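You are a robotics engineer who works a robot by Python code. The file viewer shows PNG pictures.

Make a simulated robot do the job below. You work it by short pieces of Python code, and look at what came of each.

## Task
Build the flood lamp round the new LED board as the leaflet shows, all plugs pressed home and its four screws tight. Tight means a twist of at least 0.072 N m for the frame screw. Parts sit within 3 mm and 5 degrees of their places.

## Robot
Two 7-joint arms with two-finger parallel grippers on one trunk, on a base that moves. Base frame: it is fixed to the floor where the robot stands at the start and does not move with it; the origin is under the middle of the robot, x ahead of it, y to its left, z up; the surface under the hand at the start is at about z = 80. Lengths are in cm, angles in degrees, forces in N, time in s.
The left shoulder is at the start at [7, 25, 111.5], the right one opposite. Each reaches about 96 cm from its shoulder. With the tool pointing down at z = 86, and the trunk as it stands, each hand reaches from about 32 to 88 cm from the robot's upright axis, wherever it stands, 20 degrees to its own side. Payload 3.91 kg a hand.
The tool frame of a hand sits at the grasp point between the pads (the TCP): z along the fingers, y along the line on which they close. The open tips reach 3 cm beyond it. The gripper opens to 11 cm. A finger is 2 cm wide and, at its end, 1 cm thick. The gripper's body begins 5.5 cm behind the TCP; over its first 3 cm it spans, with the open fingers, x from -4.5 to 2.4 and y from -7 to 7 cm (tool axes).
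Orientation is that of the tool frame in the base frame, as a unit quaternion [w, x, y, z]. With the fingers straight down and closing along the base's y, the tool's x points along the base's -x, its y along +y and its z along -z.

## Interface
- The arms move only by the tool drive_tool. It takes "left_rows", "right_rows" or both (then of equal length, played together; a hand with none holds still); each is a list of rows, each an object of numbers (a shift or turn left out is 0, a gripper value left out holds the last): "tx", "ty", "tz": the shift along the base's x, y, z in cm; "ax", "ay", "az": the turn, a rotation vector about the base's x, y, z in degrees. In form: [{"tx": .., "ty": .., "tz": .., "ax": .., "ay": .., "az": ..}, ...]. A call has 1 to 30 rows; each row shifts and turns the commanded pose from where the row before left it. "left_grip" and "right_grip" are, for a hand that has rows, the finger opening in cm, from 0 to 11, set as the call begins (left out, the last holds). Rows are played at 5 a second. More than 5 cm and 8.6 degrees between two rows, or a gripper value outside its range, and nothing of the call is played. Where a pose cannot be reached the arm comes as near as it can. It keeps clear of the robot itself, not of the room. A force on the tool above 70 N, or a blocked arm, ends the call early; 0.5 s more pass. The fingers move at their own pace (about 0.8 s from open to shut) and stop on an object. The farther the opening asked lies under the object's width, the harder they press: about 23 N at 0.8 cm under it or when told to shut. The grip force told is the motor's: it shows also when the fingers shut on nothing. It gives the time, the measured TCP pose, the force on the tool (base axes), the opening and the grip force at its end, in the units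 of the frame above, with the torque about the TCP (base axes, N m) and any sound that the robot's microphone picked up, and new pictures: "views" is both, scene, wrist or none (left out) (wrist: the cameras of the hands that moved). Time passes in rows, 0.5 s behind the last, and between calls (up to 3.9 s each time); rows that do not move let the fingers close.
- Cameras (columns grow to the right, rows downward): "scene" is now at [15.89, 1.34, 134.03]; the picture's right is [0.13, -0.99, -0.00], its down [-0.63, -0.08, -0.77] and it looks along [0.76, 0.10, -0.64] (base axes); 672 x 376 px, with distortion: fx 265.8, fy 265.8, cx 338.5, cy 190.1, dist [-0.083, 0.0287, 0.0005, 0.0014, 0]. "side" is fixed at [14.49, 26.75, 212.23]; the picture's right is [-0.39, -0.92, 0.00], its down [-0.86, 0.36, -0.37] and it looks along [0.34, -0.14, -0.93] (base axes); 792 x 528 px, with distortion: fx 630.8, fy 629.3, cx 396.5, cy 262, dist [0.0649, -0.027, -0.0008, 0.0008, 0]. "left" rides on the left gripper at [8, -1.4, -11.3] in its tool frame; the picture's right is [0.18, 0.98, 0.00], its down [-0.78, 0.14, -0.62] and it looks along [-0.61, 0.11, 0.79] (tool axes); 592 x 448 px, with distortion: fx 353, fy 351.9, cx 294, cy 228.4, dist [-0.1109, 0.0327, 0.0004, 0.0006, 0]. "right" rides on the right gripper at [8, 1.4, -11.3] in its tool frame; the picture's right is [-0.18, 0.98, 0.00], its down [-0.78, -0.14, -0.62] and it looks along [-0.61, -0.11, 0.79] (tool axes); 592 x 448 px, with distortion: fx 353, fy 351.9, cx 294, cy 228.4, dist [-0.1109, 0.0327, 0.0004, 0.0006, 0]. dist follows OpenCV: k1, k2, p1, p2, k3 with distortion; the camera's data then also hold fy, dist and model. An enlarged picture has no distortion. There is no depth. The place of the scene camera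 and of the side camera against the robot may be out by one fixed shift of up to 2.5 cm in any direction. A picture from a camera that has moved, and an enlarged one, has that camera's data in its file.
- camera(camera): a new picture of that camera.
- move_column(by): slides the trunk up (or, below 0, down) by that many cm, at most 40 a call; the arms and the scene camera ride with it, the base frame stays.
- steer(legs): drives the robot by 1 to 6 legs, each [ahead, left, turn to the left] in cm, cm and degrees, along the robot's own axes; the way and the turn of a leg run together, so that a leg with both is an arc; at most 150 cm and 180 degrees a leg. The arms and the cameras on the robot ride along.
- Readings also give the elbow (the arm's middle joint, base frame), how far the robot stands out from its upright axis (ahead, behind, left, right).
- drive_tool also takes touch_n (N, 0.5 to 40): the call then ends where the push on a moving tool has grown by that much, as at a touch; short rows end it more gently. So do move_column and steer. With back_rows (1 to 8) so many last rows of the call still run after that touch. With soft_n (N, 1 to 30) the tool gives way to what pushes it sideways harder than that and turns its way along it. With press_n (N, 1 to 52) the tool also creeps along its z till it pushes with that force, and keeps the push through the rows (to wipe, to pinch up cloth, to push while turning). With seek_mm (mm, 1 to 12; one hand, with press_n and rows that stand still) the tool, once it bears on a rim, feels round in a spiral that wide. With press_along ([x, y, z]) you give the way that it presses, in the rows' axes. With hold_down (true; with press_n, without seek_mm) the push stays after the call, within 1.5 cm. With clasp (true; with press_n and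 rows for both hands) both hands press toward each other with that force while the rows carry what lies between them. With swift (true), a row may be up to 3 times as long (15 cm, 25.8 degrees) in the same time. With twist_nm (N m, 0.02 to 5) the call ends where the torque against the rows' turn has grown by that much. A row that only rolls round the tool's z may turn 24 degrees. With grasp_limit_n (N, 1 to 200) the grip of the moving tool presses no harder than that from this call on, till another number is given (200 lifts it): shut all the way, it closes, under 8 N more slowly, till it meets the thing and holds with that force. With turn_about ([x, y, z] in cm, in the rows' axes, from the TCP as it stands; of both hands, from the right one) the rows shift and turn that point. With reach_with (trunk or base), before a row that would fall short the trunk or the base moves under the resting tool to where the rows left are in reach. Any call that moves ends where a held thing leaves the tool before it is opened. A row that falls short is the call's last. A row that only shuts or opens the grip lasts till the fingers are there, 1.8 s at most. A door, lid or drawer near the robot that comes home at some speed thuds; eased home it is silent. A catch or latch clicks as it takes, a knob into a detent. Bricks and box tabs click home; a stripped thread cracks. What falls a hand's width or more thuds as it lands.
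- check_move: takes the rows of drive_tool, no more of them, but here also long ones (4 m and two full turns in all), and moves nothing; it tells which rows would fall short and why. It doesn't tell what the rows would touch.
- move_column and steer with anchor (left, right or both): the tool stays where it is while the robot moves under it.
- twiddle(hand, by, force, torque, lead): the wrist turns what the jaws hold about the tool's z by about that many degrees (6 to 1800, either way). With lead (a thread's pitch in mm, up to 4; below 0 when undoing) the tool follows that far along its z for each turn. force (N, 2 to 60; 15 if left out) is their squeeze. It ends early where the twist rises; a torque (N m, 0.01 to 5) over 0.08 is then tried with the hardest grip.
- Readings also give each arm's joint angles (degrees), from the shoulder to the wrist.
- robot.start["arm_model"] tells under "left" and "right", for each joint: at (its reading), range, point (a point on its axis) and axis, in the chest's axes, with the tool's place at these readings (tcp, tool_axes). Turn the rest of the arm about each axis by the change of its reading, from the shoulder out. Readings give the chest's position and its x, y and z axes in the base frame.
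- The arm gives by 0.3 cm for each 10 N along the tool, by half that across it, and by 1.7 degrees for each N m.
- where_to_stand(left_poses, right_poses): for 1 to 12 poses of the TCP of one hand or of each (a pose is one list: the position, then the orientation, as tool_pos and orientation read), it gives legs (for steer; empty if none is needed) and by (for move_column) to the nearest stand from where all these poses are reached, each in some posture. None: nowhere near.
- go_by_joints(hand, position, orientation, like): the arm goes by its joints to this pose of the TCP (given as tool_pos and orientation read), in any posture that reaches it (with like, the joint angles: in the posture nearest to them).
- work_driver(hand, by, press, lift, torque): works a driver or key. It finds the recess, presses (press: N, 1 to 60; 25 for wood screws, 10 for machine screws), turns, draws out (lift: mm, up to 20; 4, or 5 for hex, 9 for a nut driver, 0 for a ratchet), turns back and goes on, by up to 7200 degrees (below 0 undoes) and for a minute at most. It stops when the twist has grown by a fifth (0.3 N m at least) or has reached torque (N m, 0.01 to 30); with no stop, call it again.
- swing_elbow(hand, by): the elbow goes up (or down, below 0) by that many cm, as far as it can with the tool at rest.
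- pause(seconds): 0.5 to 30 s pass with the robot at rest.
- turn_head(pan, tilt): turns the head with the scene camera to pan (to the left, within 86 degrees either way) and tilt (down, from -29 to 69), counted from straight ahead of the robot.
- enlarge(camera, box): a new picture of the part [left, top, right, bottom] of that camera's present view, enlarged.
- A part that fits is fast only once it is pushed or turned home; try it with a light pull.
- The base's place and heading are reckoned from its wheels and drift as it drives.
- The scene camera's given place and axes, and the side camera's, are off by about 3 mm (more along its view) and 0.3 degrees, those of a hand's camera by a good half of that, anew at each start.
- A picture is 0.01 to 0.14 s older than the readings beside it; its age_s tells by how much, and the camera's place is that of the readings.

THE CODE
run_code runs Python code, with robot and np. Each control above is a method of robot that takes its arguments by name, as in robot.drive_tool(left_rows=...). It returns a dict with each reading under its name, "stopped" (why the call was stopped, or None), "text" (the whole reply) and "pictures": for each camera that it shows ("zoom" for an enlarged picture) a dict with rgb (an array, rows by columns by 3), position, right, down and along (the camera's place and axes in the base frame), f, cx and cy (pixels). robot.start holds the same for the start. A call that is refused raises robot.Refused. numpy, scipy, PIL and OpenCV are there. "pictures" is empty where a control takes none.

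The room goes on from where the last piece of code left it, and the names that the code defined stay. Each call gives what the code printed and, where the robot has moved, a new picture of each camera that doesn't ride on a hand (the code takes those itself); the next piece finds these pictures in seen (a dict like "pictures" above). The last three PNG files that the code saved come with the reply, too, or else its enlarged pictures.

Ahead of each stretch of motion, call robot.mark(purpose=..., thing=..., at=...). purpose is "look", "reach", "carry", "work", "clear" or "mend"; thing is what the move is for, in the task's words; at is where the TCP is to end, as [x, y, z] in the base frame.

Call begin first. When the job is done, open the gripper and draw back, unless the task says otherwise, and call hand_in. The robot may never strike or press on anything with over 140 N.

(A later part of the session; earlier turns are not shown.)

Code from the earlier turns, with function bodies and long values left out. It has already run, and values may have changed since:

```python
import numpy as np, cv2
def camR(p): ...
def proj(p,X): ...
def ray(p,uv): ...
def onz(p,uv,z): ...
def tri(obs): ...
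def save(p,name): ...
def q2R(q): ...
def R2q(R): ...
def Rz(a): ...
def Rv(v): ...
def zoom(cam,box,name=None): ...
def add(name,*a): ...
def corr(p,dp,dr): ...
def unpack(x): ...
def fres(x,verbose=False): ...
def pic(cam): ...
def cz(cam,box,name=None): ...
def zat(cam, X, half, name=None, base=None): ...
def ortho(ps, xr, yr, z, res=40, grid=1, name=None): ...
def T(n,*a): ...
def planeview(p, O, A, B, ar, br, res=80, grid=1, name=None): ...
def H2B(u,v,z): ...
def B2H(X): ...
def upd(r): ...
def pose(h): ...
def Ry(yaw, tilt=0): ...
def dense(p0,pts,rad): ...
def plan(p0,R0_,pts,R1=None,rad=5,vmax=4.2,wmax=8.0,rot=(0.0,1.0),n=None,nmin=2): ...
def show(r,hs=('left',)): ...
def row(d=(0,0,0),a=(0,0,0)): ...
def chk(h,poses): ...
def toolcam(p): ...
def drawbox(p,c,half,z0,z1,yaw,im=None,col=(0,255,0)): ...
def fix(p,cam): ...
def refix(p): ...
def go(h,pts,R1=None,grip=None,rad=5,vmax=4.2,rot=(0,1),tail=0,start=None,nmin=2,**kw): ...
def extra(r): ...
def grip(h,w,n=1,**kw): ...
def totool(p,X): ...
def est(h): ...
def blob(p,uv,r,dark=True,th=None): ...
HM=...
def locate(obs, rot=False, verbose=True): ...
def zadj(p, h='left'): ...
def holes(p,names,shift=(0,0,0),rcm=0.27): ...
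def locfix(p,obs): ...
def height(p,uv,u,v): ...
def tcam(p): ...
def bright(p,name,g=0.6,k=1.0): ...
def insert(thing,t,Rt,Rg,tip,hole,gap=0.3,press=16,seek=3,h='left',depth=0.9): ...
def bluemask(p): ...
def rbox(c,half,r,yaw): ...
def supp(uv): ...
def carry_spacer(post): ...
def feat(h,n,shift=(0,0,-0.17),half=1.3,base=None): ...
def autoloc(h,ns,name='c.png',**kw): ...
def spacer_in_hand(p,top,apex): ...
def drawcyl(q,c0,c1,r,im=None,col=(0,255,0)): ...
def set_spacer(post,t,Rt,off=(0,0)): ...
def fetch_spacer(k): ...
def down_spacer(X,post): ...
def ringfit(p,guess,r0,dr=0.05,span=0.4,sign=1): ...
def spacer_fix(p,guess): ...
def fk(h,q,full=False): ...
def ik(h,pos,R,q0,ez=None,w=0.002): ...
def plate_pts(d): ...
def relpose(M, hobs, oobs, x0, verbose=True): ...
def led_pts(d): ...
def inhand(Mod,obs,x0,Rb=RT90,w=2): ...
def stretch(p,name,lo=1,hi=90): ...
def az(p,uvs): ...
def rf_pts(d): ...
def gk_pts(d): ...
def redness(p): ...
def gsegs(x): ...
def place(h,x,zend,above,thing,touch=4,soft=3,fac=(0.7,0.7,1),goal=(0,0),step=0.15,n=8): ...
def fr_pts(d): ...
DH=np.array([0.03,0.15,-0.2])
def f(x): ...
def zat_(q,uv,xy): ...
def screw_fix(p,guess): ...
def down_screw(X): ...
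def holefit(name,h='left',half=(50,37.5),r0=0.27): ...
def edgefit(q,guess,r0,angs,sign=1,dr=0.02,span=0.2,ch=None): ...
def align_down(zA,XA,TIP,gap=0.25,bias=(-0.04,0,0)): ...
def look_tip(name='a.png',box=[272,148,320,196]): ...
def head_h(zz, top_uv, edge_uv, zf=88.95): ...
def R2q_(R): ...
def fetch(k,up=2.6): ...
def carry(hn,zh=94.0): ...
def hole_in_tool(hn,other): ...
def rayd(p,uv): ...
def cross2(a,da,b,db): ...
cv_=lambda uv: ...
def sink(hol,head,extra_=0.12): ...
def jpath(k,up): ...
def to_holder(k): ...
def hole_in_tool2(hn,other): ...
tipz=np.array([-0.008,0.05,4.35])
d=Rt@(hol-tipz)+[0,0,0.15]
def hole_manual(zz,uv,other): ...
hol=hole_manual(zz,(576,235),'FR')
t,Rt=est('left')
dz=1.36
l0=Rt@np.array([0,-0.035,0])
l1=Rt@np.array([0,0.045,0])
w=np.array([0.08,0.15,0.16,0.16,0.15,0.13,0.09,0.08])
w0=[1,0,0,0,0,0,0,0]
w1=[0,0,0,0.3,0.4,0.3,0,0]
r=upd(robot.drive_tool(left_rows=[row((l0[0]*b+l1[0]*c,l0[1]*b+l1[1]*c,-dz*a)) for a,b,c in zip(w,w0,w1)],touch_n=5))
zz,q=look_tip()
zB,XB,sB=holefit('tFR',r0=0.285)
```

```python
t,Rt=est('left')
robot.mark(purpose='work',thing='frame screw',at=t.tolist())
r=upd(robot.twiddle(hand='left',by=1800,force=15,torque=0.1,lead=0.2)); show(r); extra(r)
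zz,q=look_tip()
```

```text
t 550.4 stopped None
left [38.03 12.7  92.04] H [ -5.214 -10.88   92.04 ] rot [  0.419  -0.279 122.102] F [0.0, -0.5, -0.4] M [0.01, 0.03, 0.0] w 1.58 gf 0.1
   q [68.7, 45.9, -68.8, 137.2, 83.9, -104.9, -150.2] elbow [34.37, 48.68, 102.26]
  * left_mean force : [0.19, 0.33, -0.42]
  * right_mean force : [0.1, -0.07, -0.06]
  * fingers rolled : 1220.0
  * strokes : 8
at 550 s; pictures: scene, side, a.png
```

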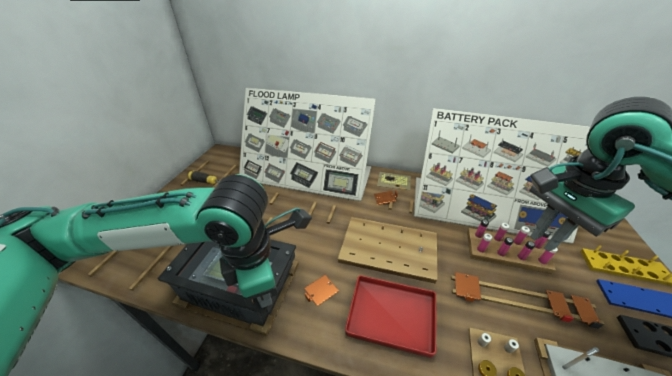

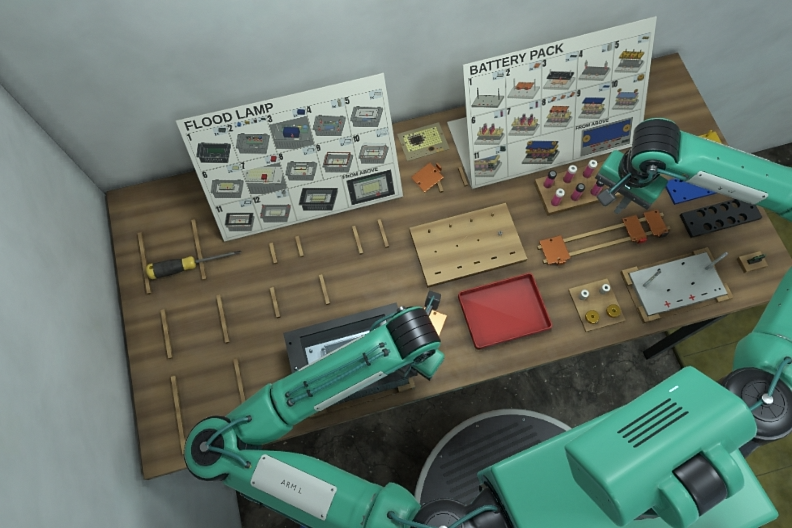

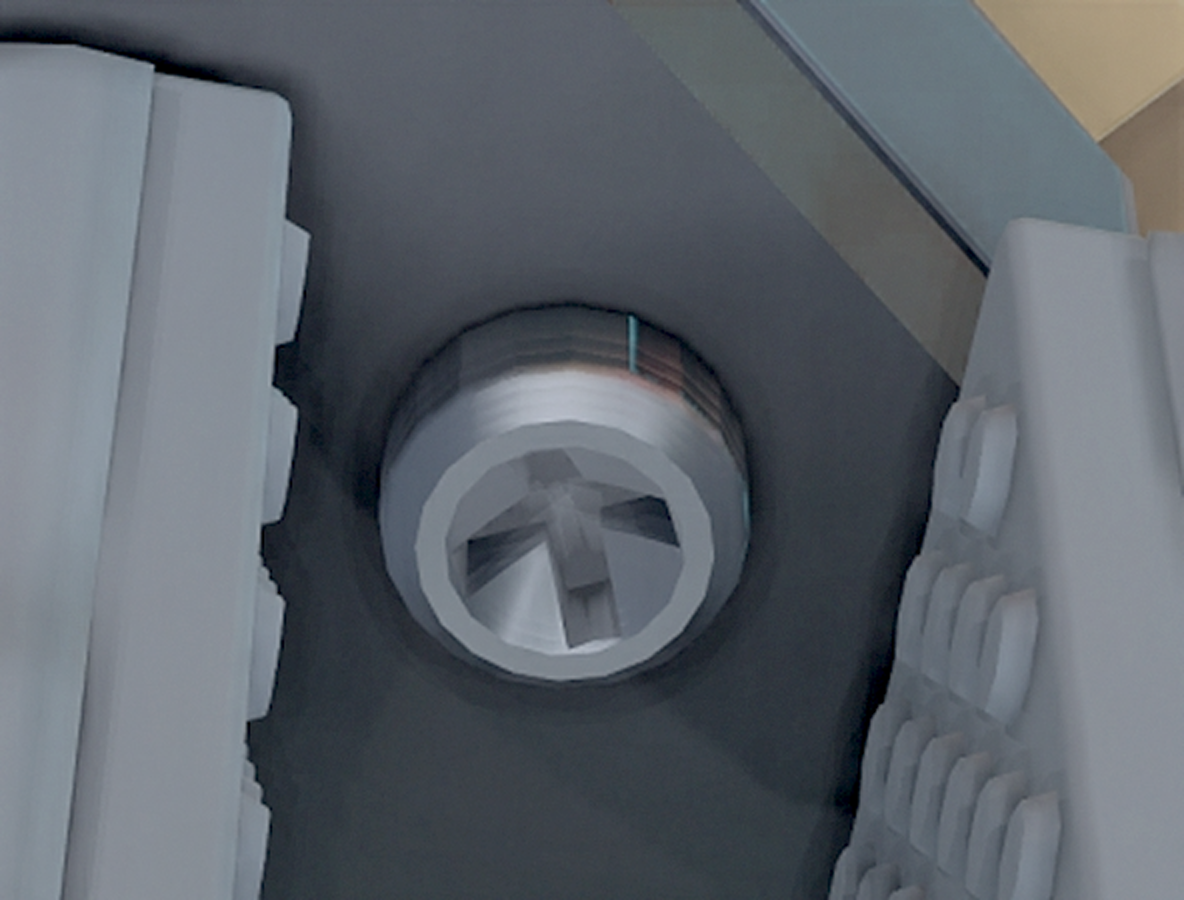

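```python
print(head_h(zz,(565,551),[(608,0),(958,388)],zf=zz['tcp'][2]-3.12))
t,Rt=est('left')
robot.mark(purpose='work',thing='frame screw',at=t.tolist())
r=upd(robot.twiddle(hand='left',by=720,force=15,torque=0.1,lead=0.1)); show(r); extra(r)
zz,q=look_tip()
```

```text
(np.float64(0.37), array([ 0.013, -0.032,  2.75 ]))
t 609.0 stopped None
left [38.21 12.76 92.  ] H [ -5.043 -10.798  92.   ] rot [  -0.       0.785 -152.593] F [-0.1, 0.1, 1.0] M [0.0, -0.01, 0.03] w 1.48 gf 0.0
   q [65.1, 44.9, -65.0, 137.1, 82.8, -107.8, -65.5] elbow [34.18, 47.86, 100.47]
  * left_mean force : [-0.21, 0.04, -0.17]
  * right_mean force : [0.34, -0.11, 0.07]
  * fingers rolled : 635.0
  * strokes : 8
at 609 s; pictures: scene, side, a.png
```

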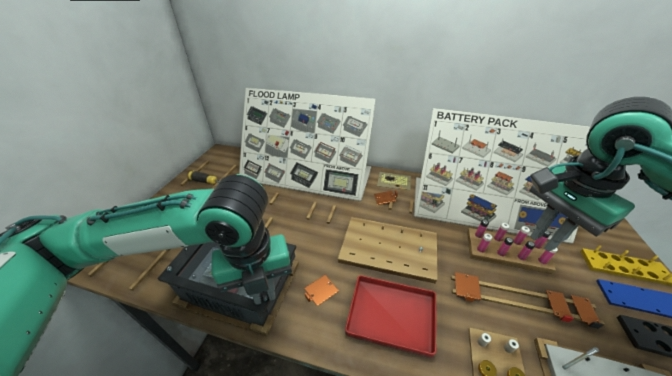

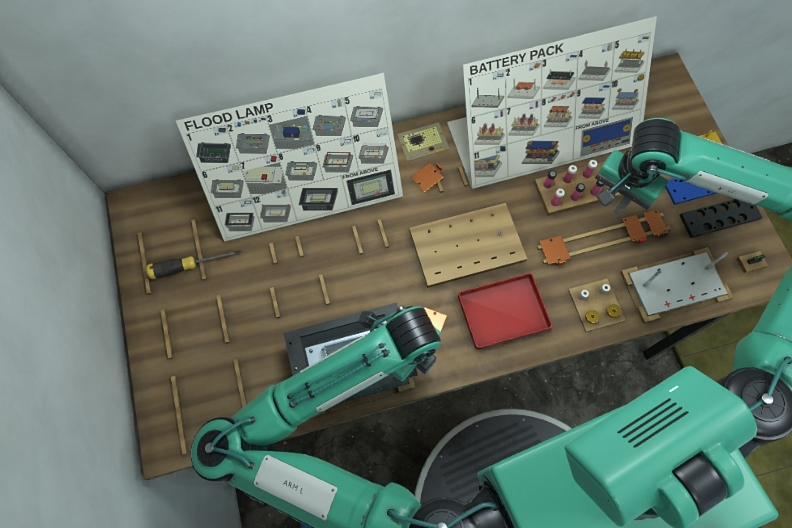

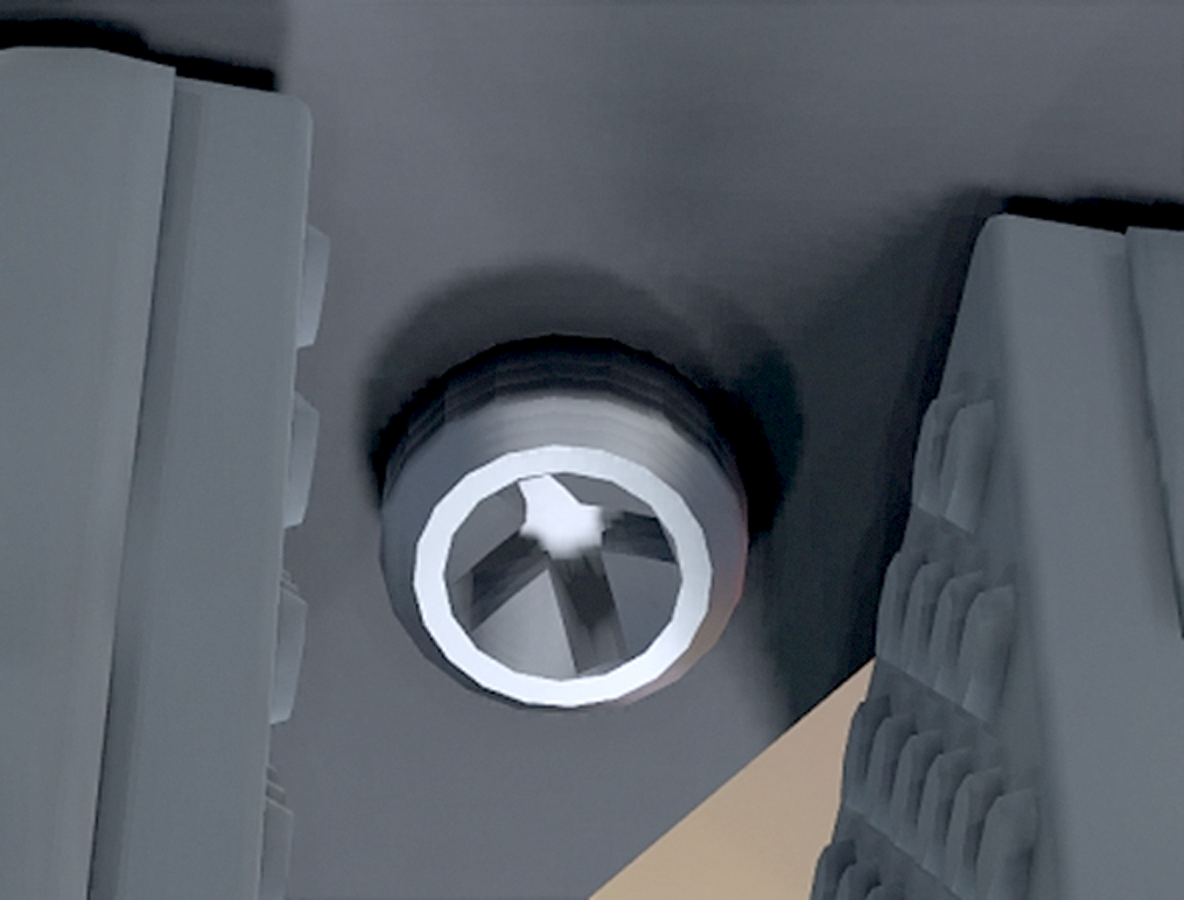

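```python
print(r['text'][-300:])
for zf in (3.1,3.2,3.3): print(zf,head_h(zz,(562,576),[(590,898),(874,658)],zf=zz['tcp'][2]-zf))
p=pic('left'); bright(p,'b.png',0.7)
for n in ('tFR','dR','tNL'):
    if n in HM: print(n,proj(p,H2B(*HM[n])+DH))
zB,XB,sB=holefit('tFR',r0=0.285); print(sB,totool(zB,XB),np.linalg.norm(totool(zB,XB)[:2]))
im=(np.clip(zB['rgb']/255.,0,1)**0.6*255).astype(np.uint8); save(drawcyl(zB,XB,XB,0.285,im=im),'c.png')
ps=cz('scene',[240,280,285,315]); bright(ps,'a.png',0.6)
```

```text
nk travel left (down, up): [-55.6, 38.4]
robot x, y, heading: [0.09, -4.1, 0.0]
stands out: [56.0, 29.0, 59.9, 67.8]
chest position: [0.43, -4.19, 112.14]
chest axes: [[1.0, 0.0015, -0.0033], [-0.0015, 1.0, 0.0005], [0.0033, -0.0005, 1.0]]
head pan, tilt: [7.6, 39.5]
fingers rolled: 635.0
strokes: 8
3.1 (np.float64(0.44), array([-0.006, -0.036,  2.661]))
3.2 (np.float64(0.42), array([-0.073, -0.024,  2.78 ]))
3.3 (np.float64(0.41000000000000003), array([-0.136, -0.012,  2.89 ]))
tFR [509.361 -11.536]
dR [387.586  90.202]
6.897758 [8.404 5.853 2.682] 10.241630962079341
at 609 s; pictures: b.png, c.png, a.png
```

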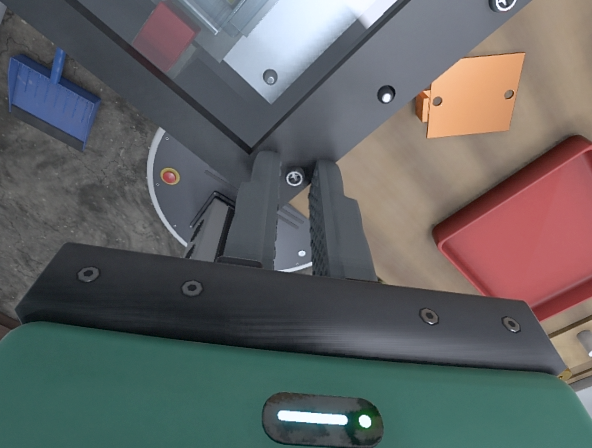

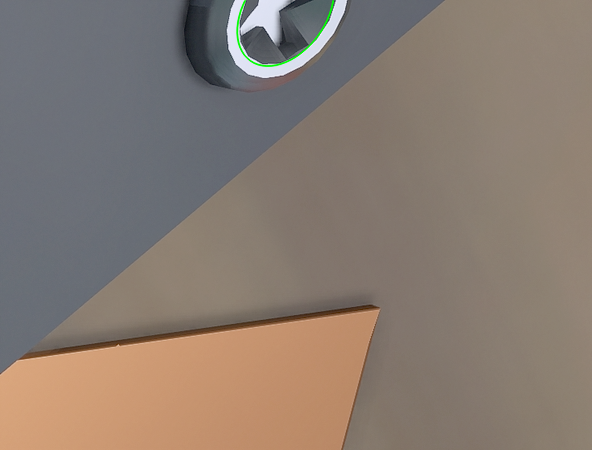

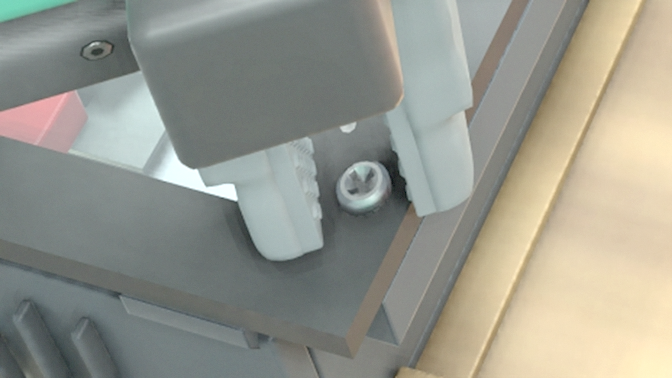

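```python
def mz(n=6):
    v=[]
    for i in range(n):
        c=robot.camera(camera='left'); v.append(c['left_moment'] if 'left_moment' in c else None)
    return v
print(mz(3))
t,Rt=est('left')
robot.mark(purpose='work',thing='frame screw',at=(t-[0,0,0.08]).tolist())
d=Rt@np.array([-0.03,-0.01,0.08])
r=upd(robot.drive_tool(left_rows=[row(d),row()],left_grip=0)); show(r); extra(r)
print(mz(3))
zz,q=look_tip()
```

```text
[None, None, None]
t 609.9 stopped None
left [38.2  12.8  92.02] H [ -5.058 -10.759  92.02 ] rot [  -0.157    0.157 -152.705] F [0.6, -1.1, 2.2] M [-0.04, 0.01, 0.01] w 0.79 gf 23.0
   q [66.8, 45.7, -66.2, 137.3, 83.7, -106.2, -65.5] elbow [34.12, 48.36, 101.17]
[None, None, None]
at 610 s; pictures: scene, side, a.png
```

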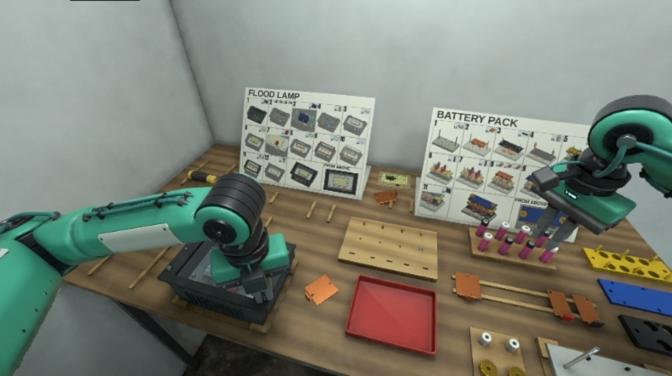

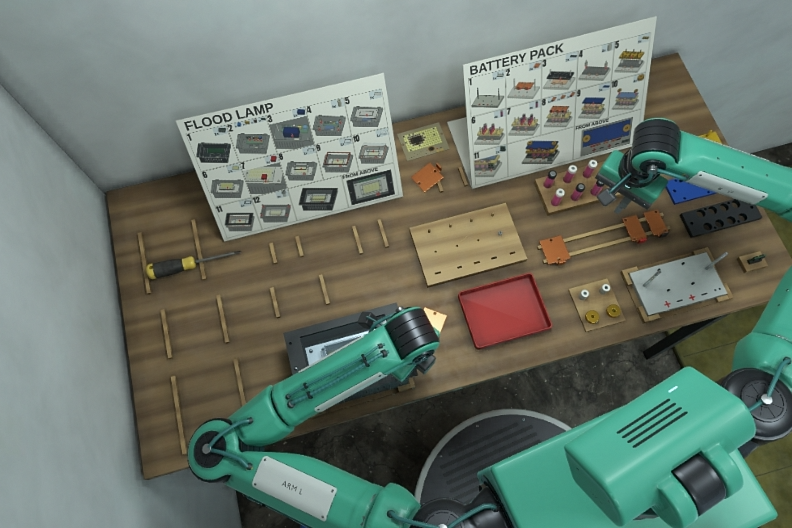

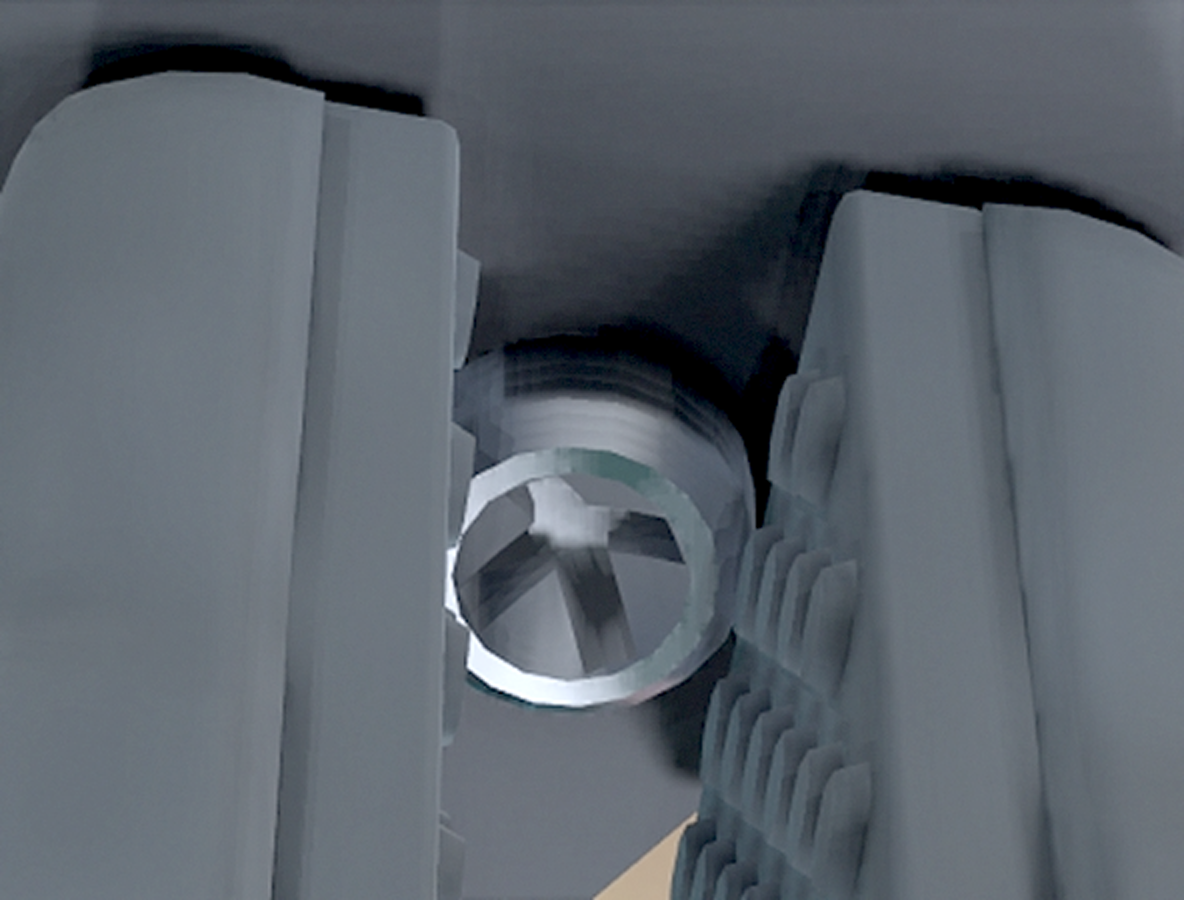

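```python
def mean_m(n=5):
    M=[];F=[]
    for i in range(n):
        c=upd(robot.pause(seconds=0.5)); M.append(c['left_moment']); F.append(c['left_mean force'])
    print('Mz',[m[2] for m in M],'mean',np.mean(M,0),'F',np.mean(F,0)); return np.mean(M,0)
m0=mean_m(3)
r=upd(robot.drive_tool(left_rows=[row((0,0,0),(0,0,-2.0))]*20,twist_nm=0.095)); show(r); extra(r)
m1=mean_m(4)
zz,q=look_tip()
```

```text
Mz [0.02, 0.02, 0.02] mean [-0.027 -0.02   0.02 ] F [ 0.717 -1.287  1.737]
t 616.4 stopped None
left [38.18 12.88 92.01] H [ -5.088 -10.683  92.01 ] rot [ -0.674  -0.337 167.369] F [0.0, -1.7, 1.1] M [0.0, -0.01, 0.07] w 0.75 gf 22.8
   q [74.0, 47.4, -74.4, 137.6, 84.7, -100.5, -104.6] elbow [34.43, 48.9, 104.8]
Mz [0.0, -0.02, 0.0, 0.02] mean [-0.043  0.003  0.   ] F [ 0.775 -1.49   1.797]
at 618 s; pictures: scene, side, a.png
```

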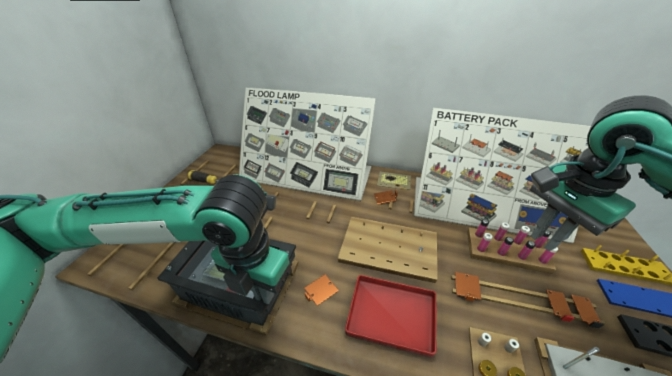

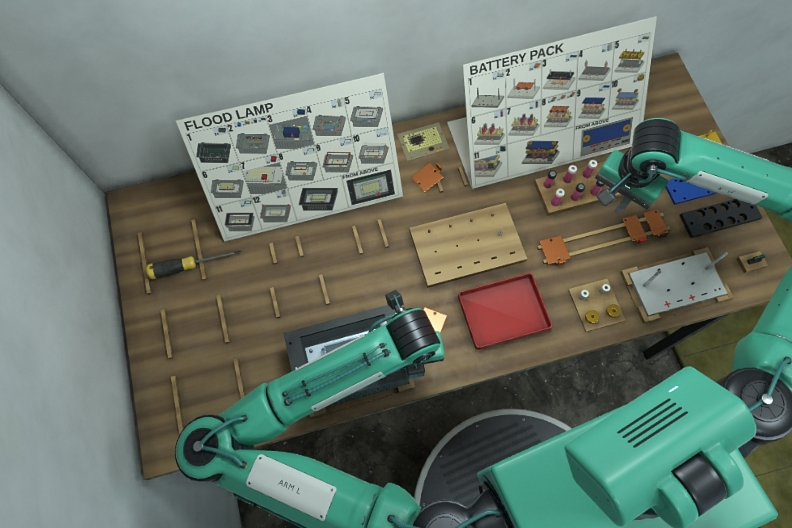

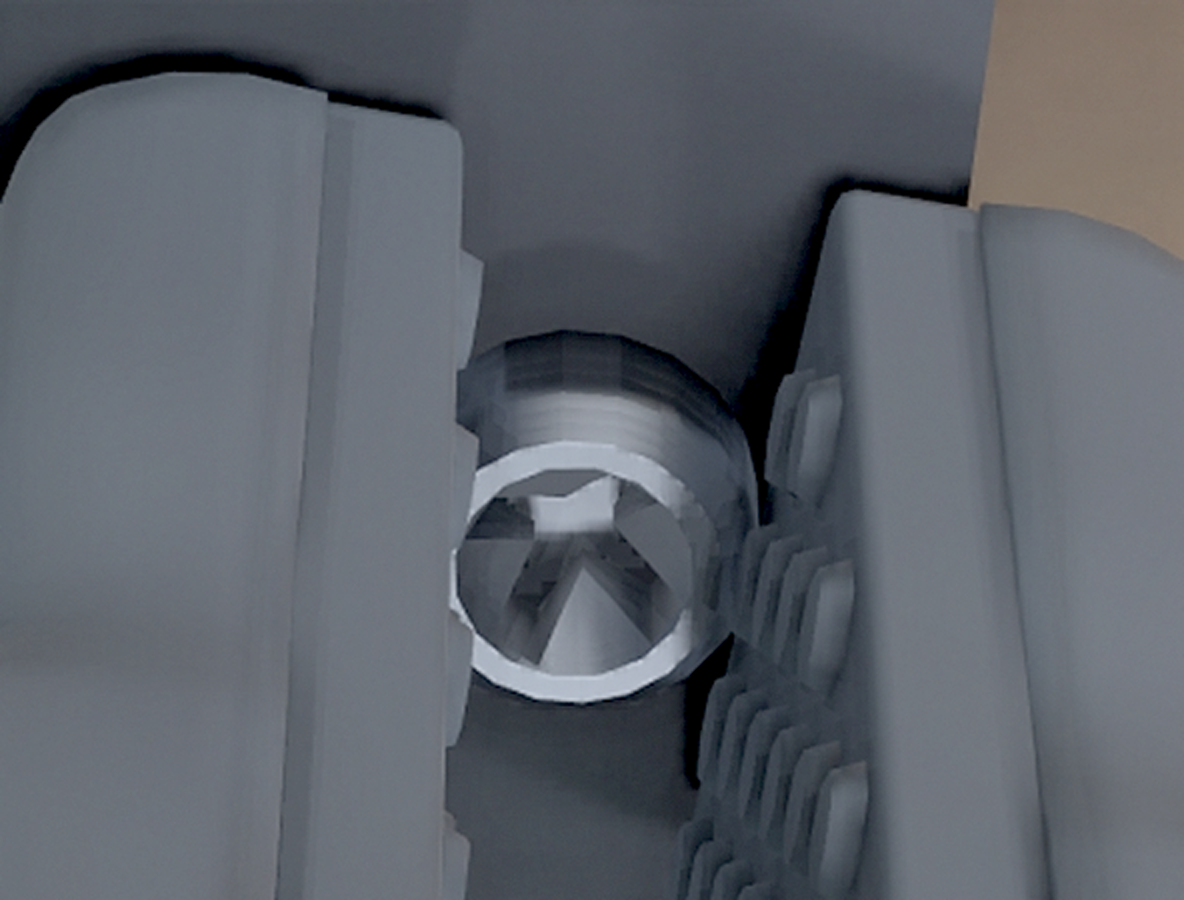

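```python
p=pic('left'); bright(p,'b.png',0.7)
ps=cz('scene',[240,280,285,315]); bright(ps,'a.png',0.6)
z1=cz('left',[245,0,345,75]); bright(z1,'c.png',0.7)
print(proj(p,H2B(*HM['dR'])+DH), proj(z1,H2B(0,-10.87,89.1)+DH))
```

```text
[307.583  50.377] [365.578 301.485]
at 618 s; pictures: b.png, a.png, c.png
```

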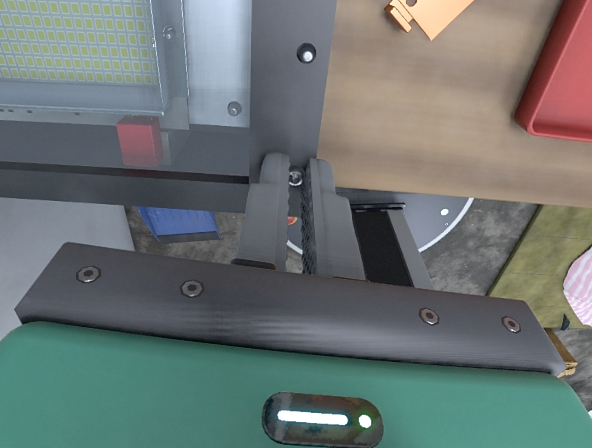

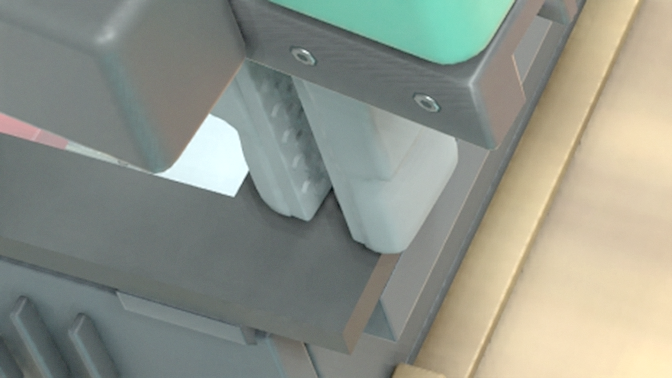

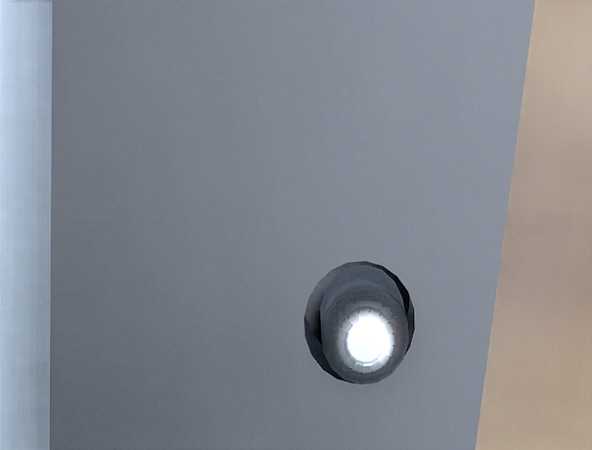

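```python
t,Rt=est('left'); print(t)
robot.mark(purpose='mend',thing='frame screw',at=(t-[0,0,0.1]).tolist())
r=grip('left',1.4,2)
zz0=cz('left',[245,0,345,75]); 
r=upd(robot.drive_tool(left_rows=[row((0,0,-0.03))]*12,touch_n=2.5)); show(r); extra(r)
m=mean_m(1)
zz1=cz('left',[245,0,345,75]); print(est('left')[0])
zz,q=look_tip()
```

```text
[38.061 12.889 92.055]
t 619.0 stopped None
left [38.11 12.92 91.99] H [ -5.163 -10.652  91.99 ] rot [ -0.505  -0.168 167.256] F [0.5, -1.0, -0.3] M [0.01, -0.01, 0.01] w 1.38 gf 0.2
   q [73.9, 47.5, -74.4, 137.4, 84.7, -100.4, -104.9] elbow [34.43, 48.9, 104.8]
  * left_mean force : [0.3, -0.46, 0.65]
  * right_mean force : [-0.35, 0.32, -0.08]
t 621.0 stopped stopped in row 8 (left hand): the force on the tool changed by as much as was asked; the commanded pose now lies on the row's line, as far along as the tool got
left [38.04 12.86 91.81] H [ -5.224 -10.72   91.81 ] rot [ -0.505  -0.168 167.256] F [0.6, 1.2, 2.1] M [0.03, 0.01, 0.0] w 1.35 gf 0.0
   q [73.8, 47.4, -74.5, 137.5, 84.6, -100.4, -104.8] elbow [34.4, 49.31, 104.66]
  * stopped in row 8 (left hand) : the force on the tool changed by as much as was asked; the commanded pose now lies on the row's line, as far along as the tool got
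Mz [-0.01] mean [ 0.    0.06 -0.01] F [0.09 1.03 2.02]
[37.95  12.892 91.859]
at 622 s; pictures: scene, side, a.png
```

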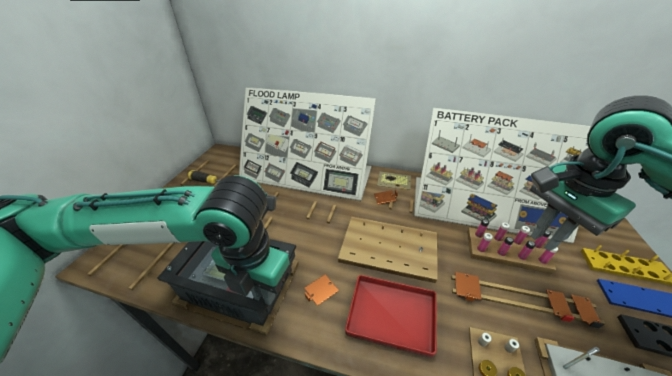

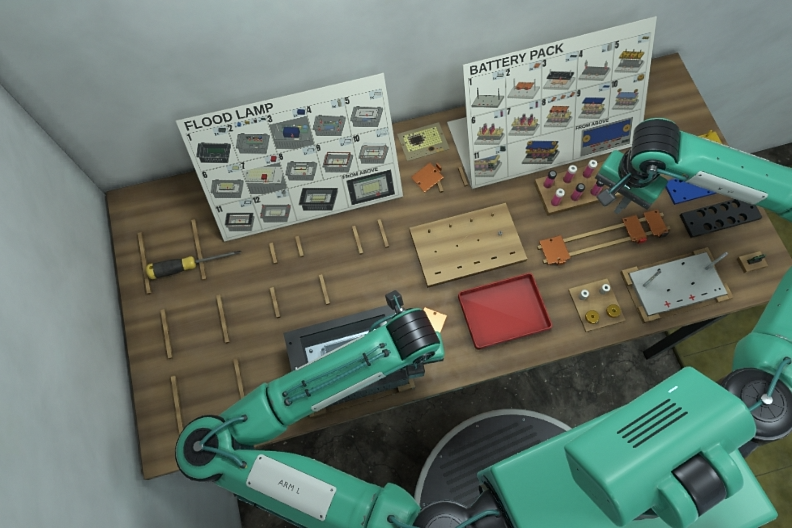

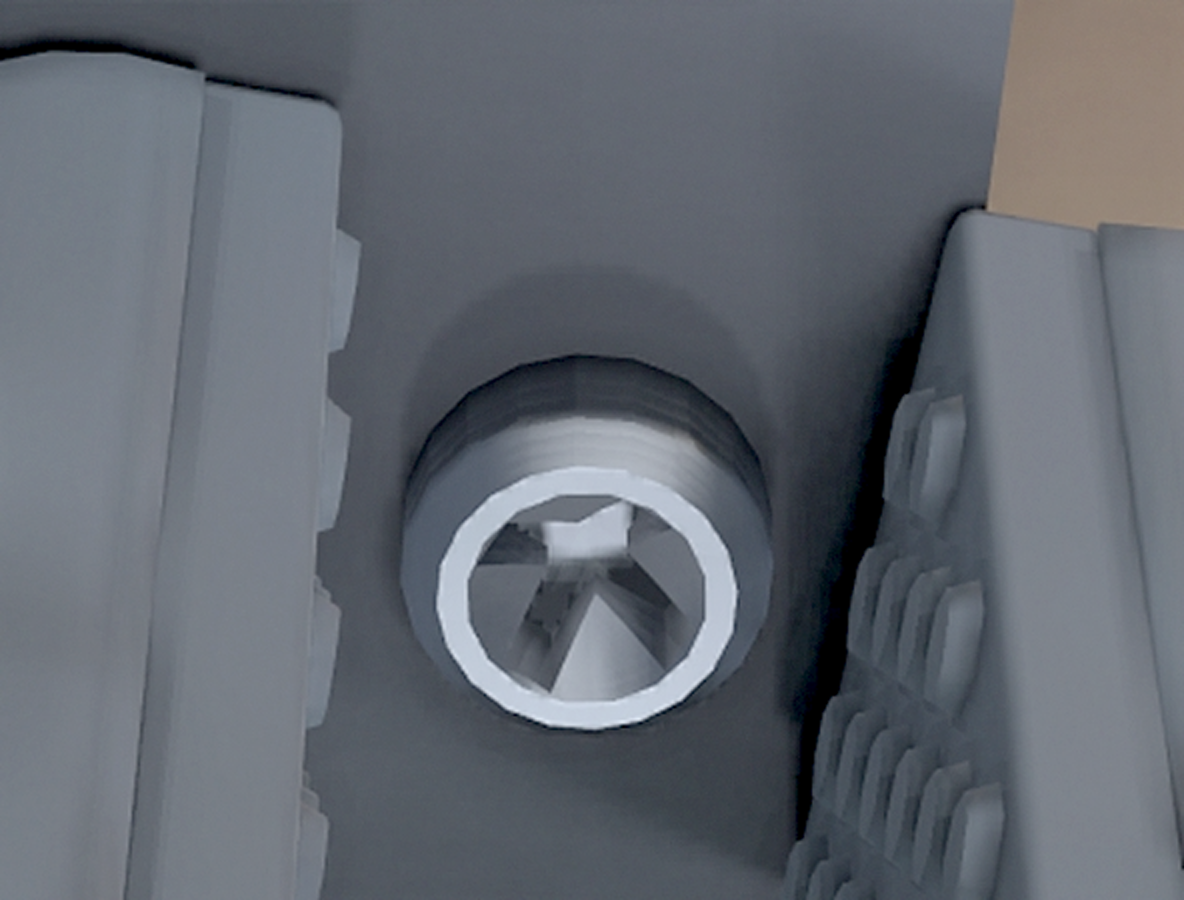

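```python
t,Rt=est('left')
robot.mark(purpose='work',thing='frame screw',at=(t+[0,0,0.05]).tolist())
r=upd(robot.drive_tool(left_rows=[row((0,0,0.095)),row(),row()])); show(r); extra(r)
r=grip('left',0,2)
zz,q=look_tip('b.png')
r=upd(robot.drive_tool(left_rows=[row((0,0,0),(0,0,-2.0))]*18,twist_nm=0.085)); show(r); extra(r)
zz,q=look_tip()
```

```text
t 622.4 stopped None
left [38.27 12.84 91.85] H [ -4.994 -10.711  91.85 ] rot [ -0.505  -0.168 167.256] F [0.1, -0.9, 1.0] M [-0.02, 0.04, -0.02] w 1.35 gf 0.1
   q [73.9, 47.4, -74.4, 137.4, 84.7, -100.4, -104.9] elbow [34.22, 49.19, 104.45]
  * left_mean force : [0.12, 0.09, 0.19]
  * right_mean force : [-0.34, 0.18, -0.22]
t 623.2 stopped None
left [38.27 12.81 91.87] H [ -4.99  -10.741  91.87 ] rot [ -0.337  -0.168 167.256] F [-0.8, 1.2, 0.2] M [-0.02, 0.01, 0.05] w 0.77 gf 22.3
   q [73.9, 47.3, -74.4, 137.4, 84.8, -100.5, -104.8] elbow [34.34, 48.92, 104.63]
  * left_mean force : [-0.1, 0.18, -0.26]
  * right_mean force : [0.33, 0.2, -0.09]
t 628.7 stopped None
left [38.05 12.8  92.08] H [ -5.207 -10.778  92.08 ] rot [ -0.433  -0.144 131.434] F [0.2, 0.6, 3.2] M [0.0, 0.01, 0.04] w 0.78 gf 23.4
   q [74.4, 47.6, -75.0, 137.6, 84.8, -100.0, -140.6] elbow [34.63, 48.98, 104.73]
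at 629 s; pictures: scene, side, b.png, a.png
```

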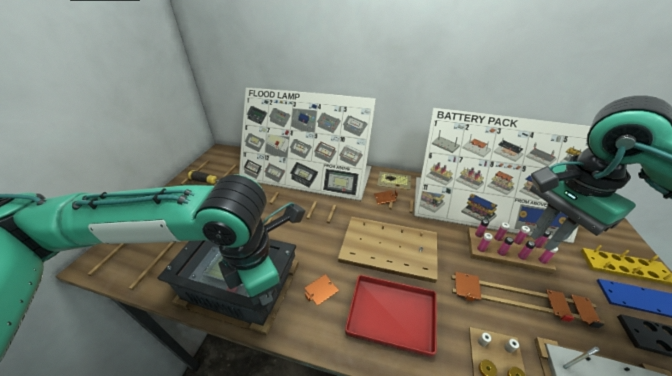

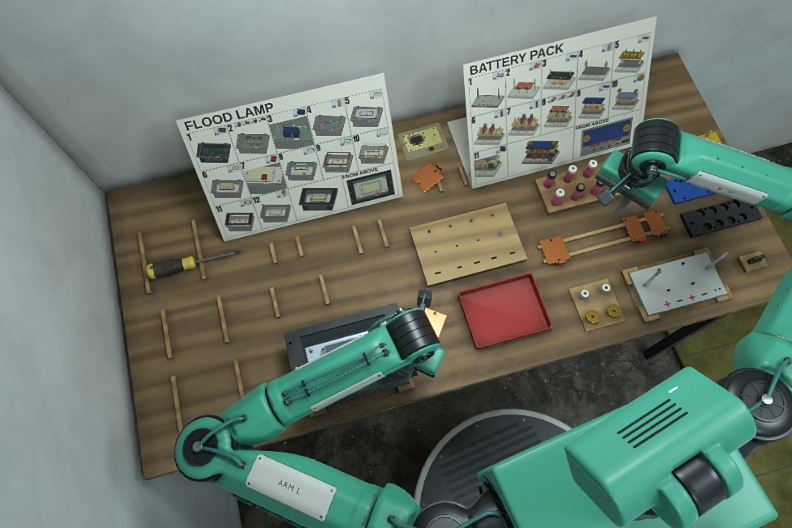

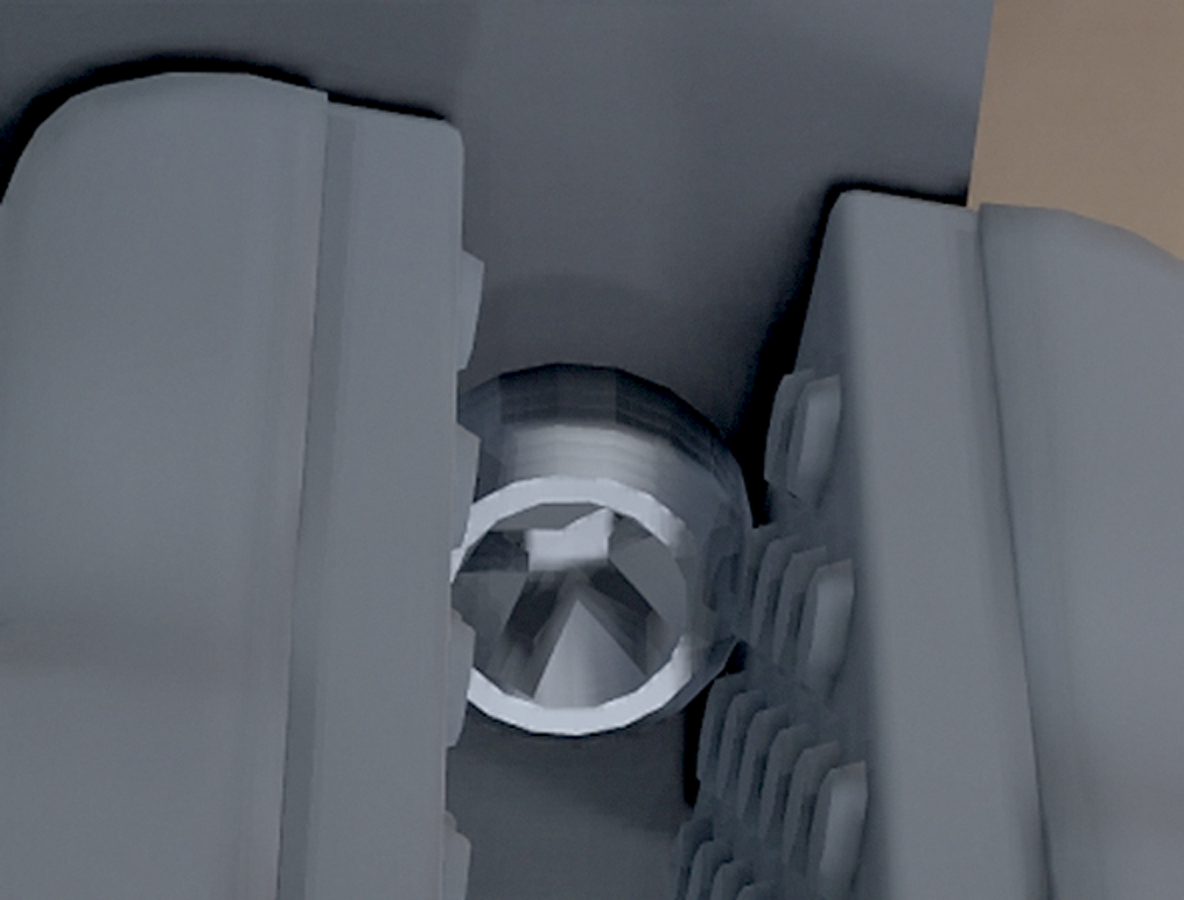

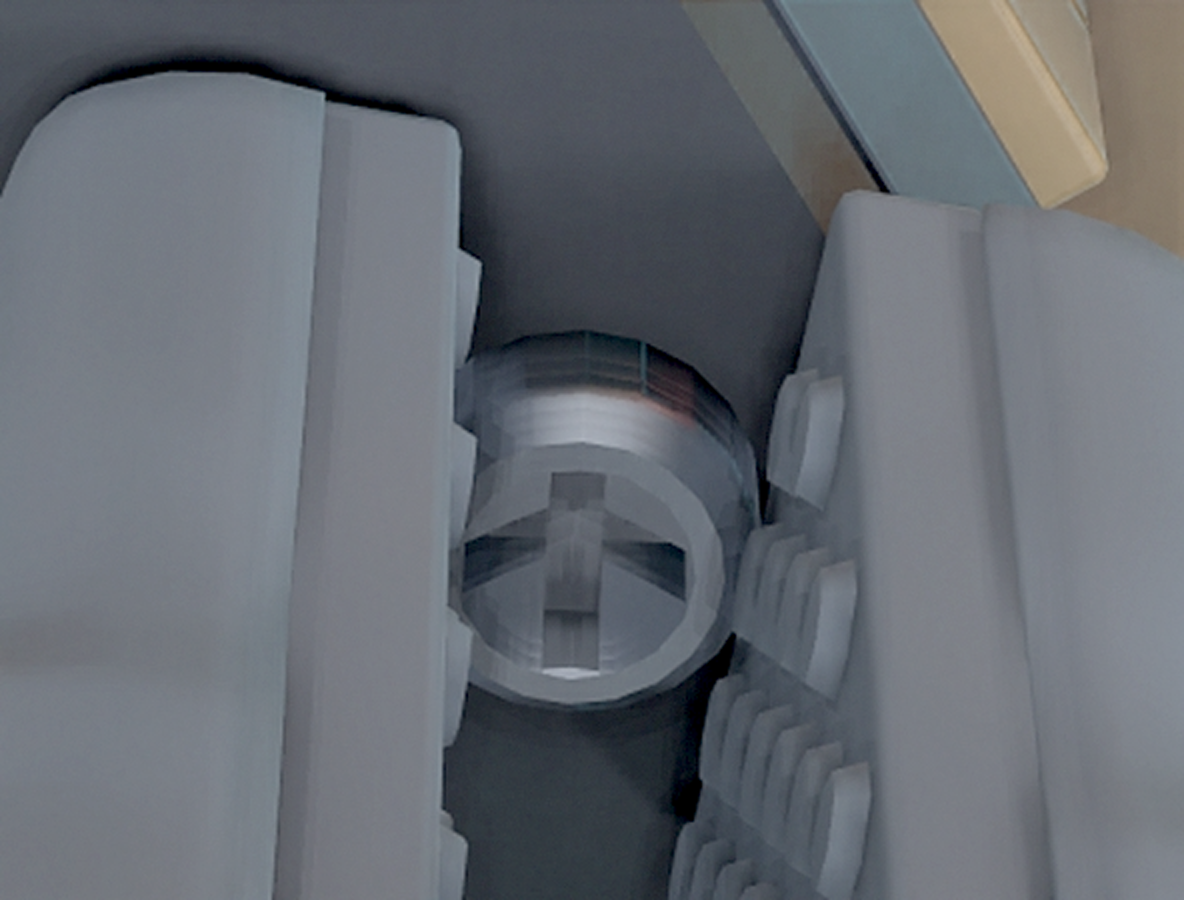

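```python
def cross_ang(zz,X=None):
    # absolute direction of the recess's arms (deg, mod 90) from the rim pattern
    return None
t,Rt=est('left')
robot.mark(purpose='work',thing='frame screw',at=t.tolist())
r=grip('left',1.5,1)
r=upd(robot.twiddle(hand='left',by=120,force=60,torque=0.09,lead=0.05)); show(r); extra(r)
zz,q=look_tip()
```

```text
t 629.3 stopped None
left [38.04 12.79 92.03] H [ -5.216 -10.789  92.03 ] rot [ -0.144  -0.144 131.226] F [-0.4, 0.8, 0.4] M [0.06, -0.03, -0.01] w 1.46 gf 0.0
   q [74.4, 47.5, -75.0, 137.6, 84.8, -100.0, -140.6] elbow [34.49, 49.06, 104.74]
  * left_mean force : [0.26, -0.04, 0.91]
  * right_mean force : [-0.19, 0.26, -0.17]
t 650.8 stopped None
left [38.03 12.82 92.11] H [ -5.229 -10.761  92.11 ] rot [ -0.144  -0.431 130.713] F [0.6, 0.5, -0.3] M [0.0, 0.0, 0.05] w 1.46 gf 0.0
   q [69.7, 46.6, -70.4, 137.5, 83.5, -103.4, -141.5] elbow [34.04, 48.66, 102.98]
  * left_mean force : [0.11, 0.11, -0.14]
  * right_mean force : [0.07, -0.02, 0.23]
  * fingers rolled : 120.0
  * strokes : 2
at 651 s; pictures: scene, side, a.png
```

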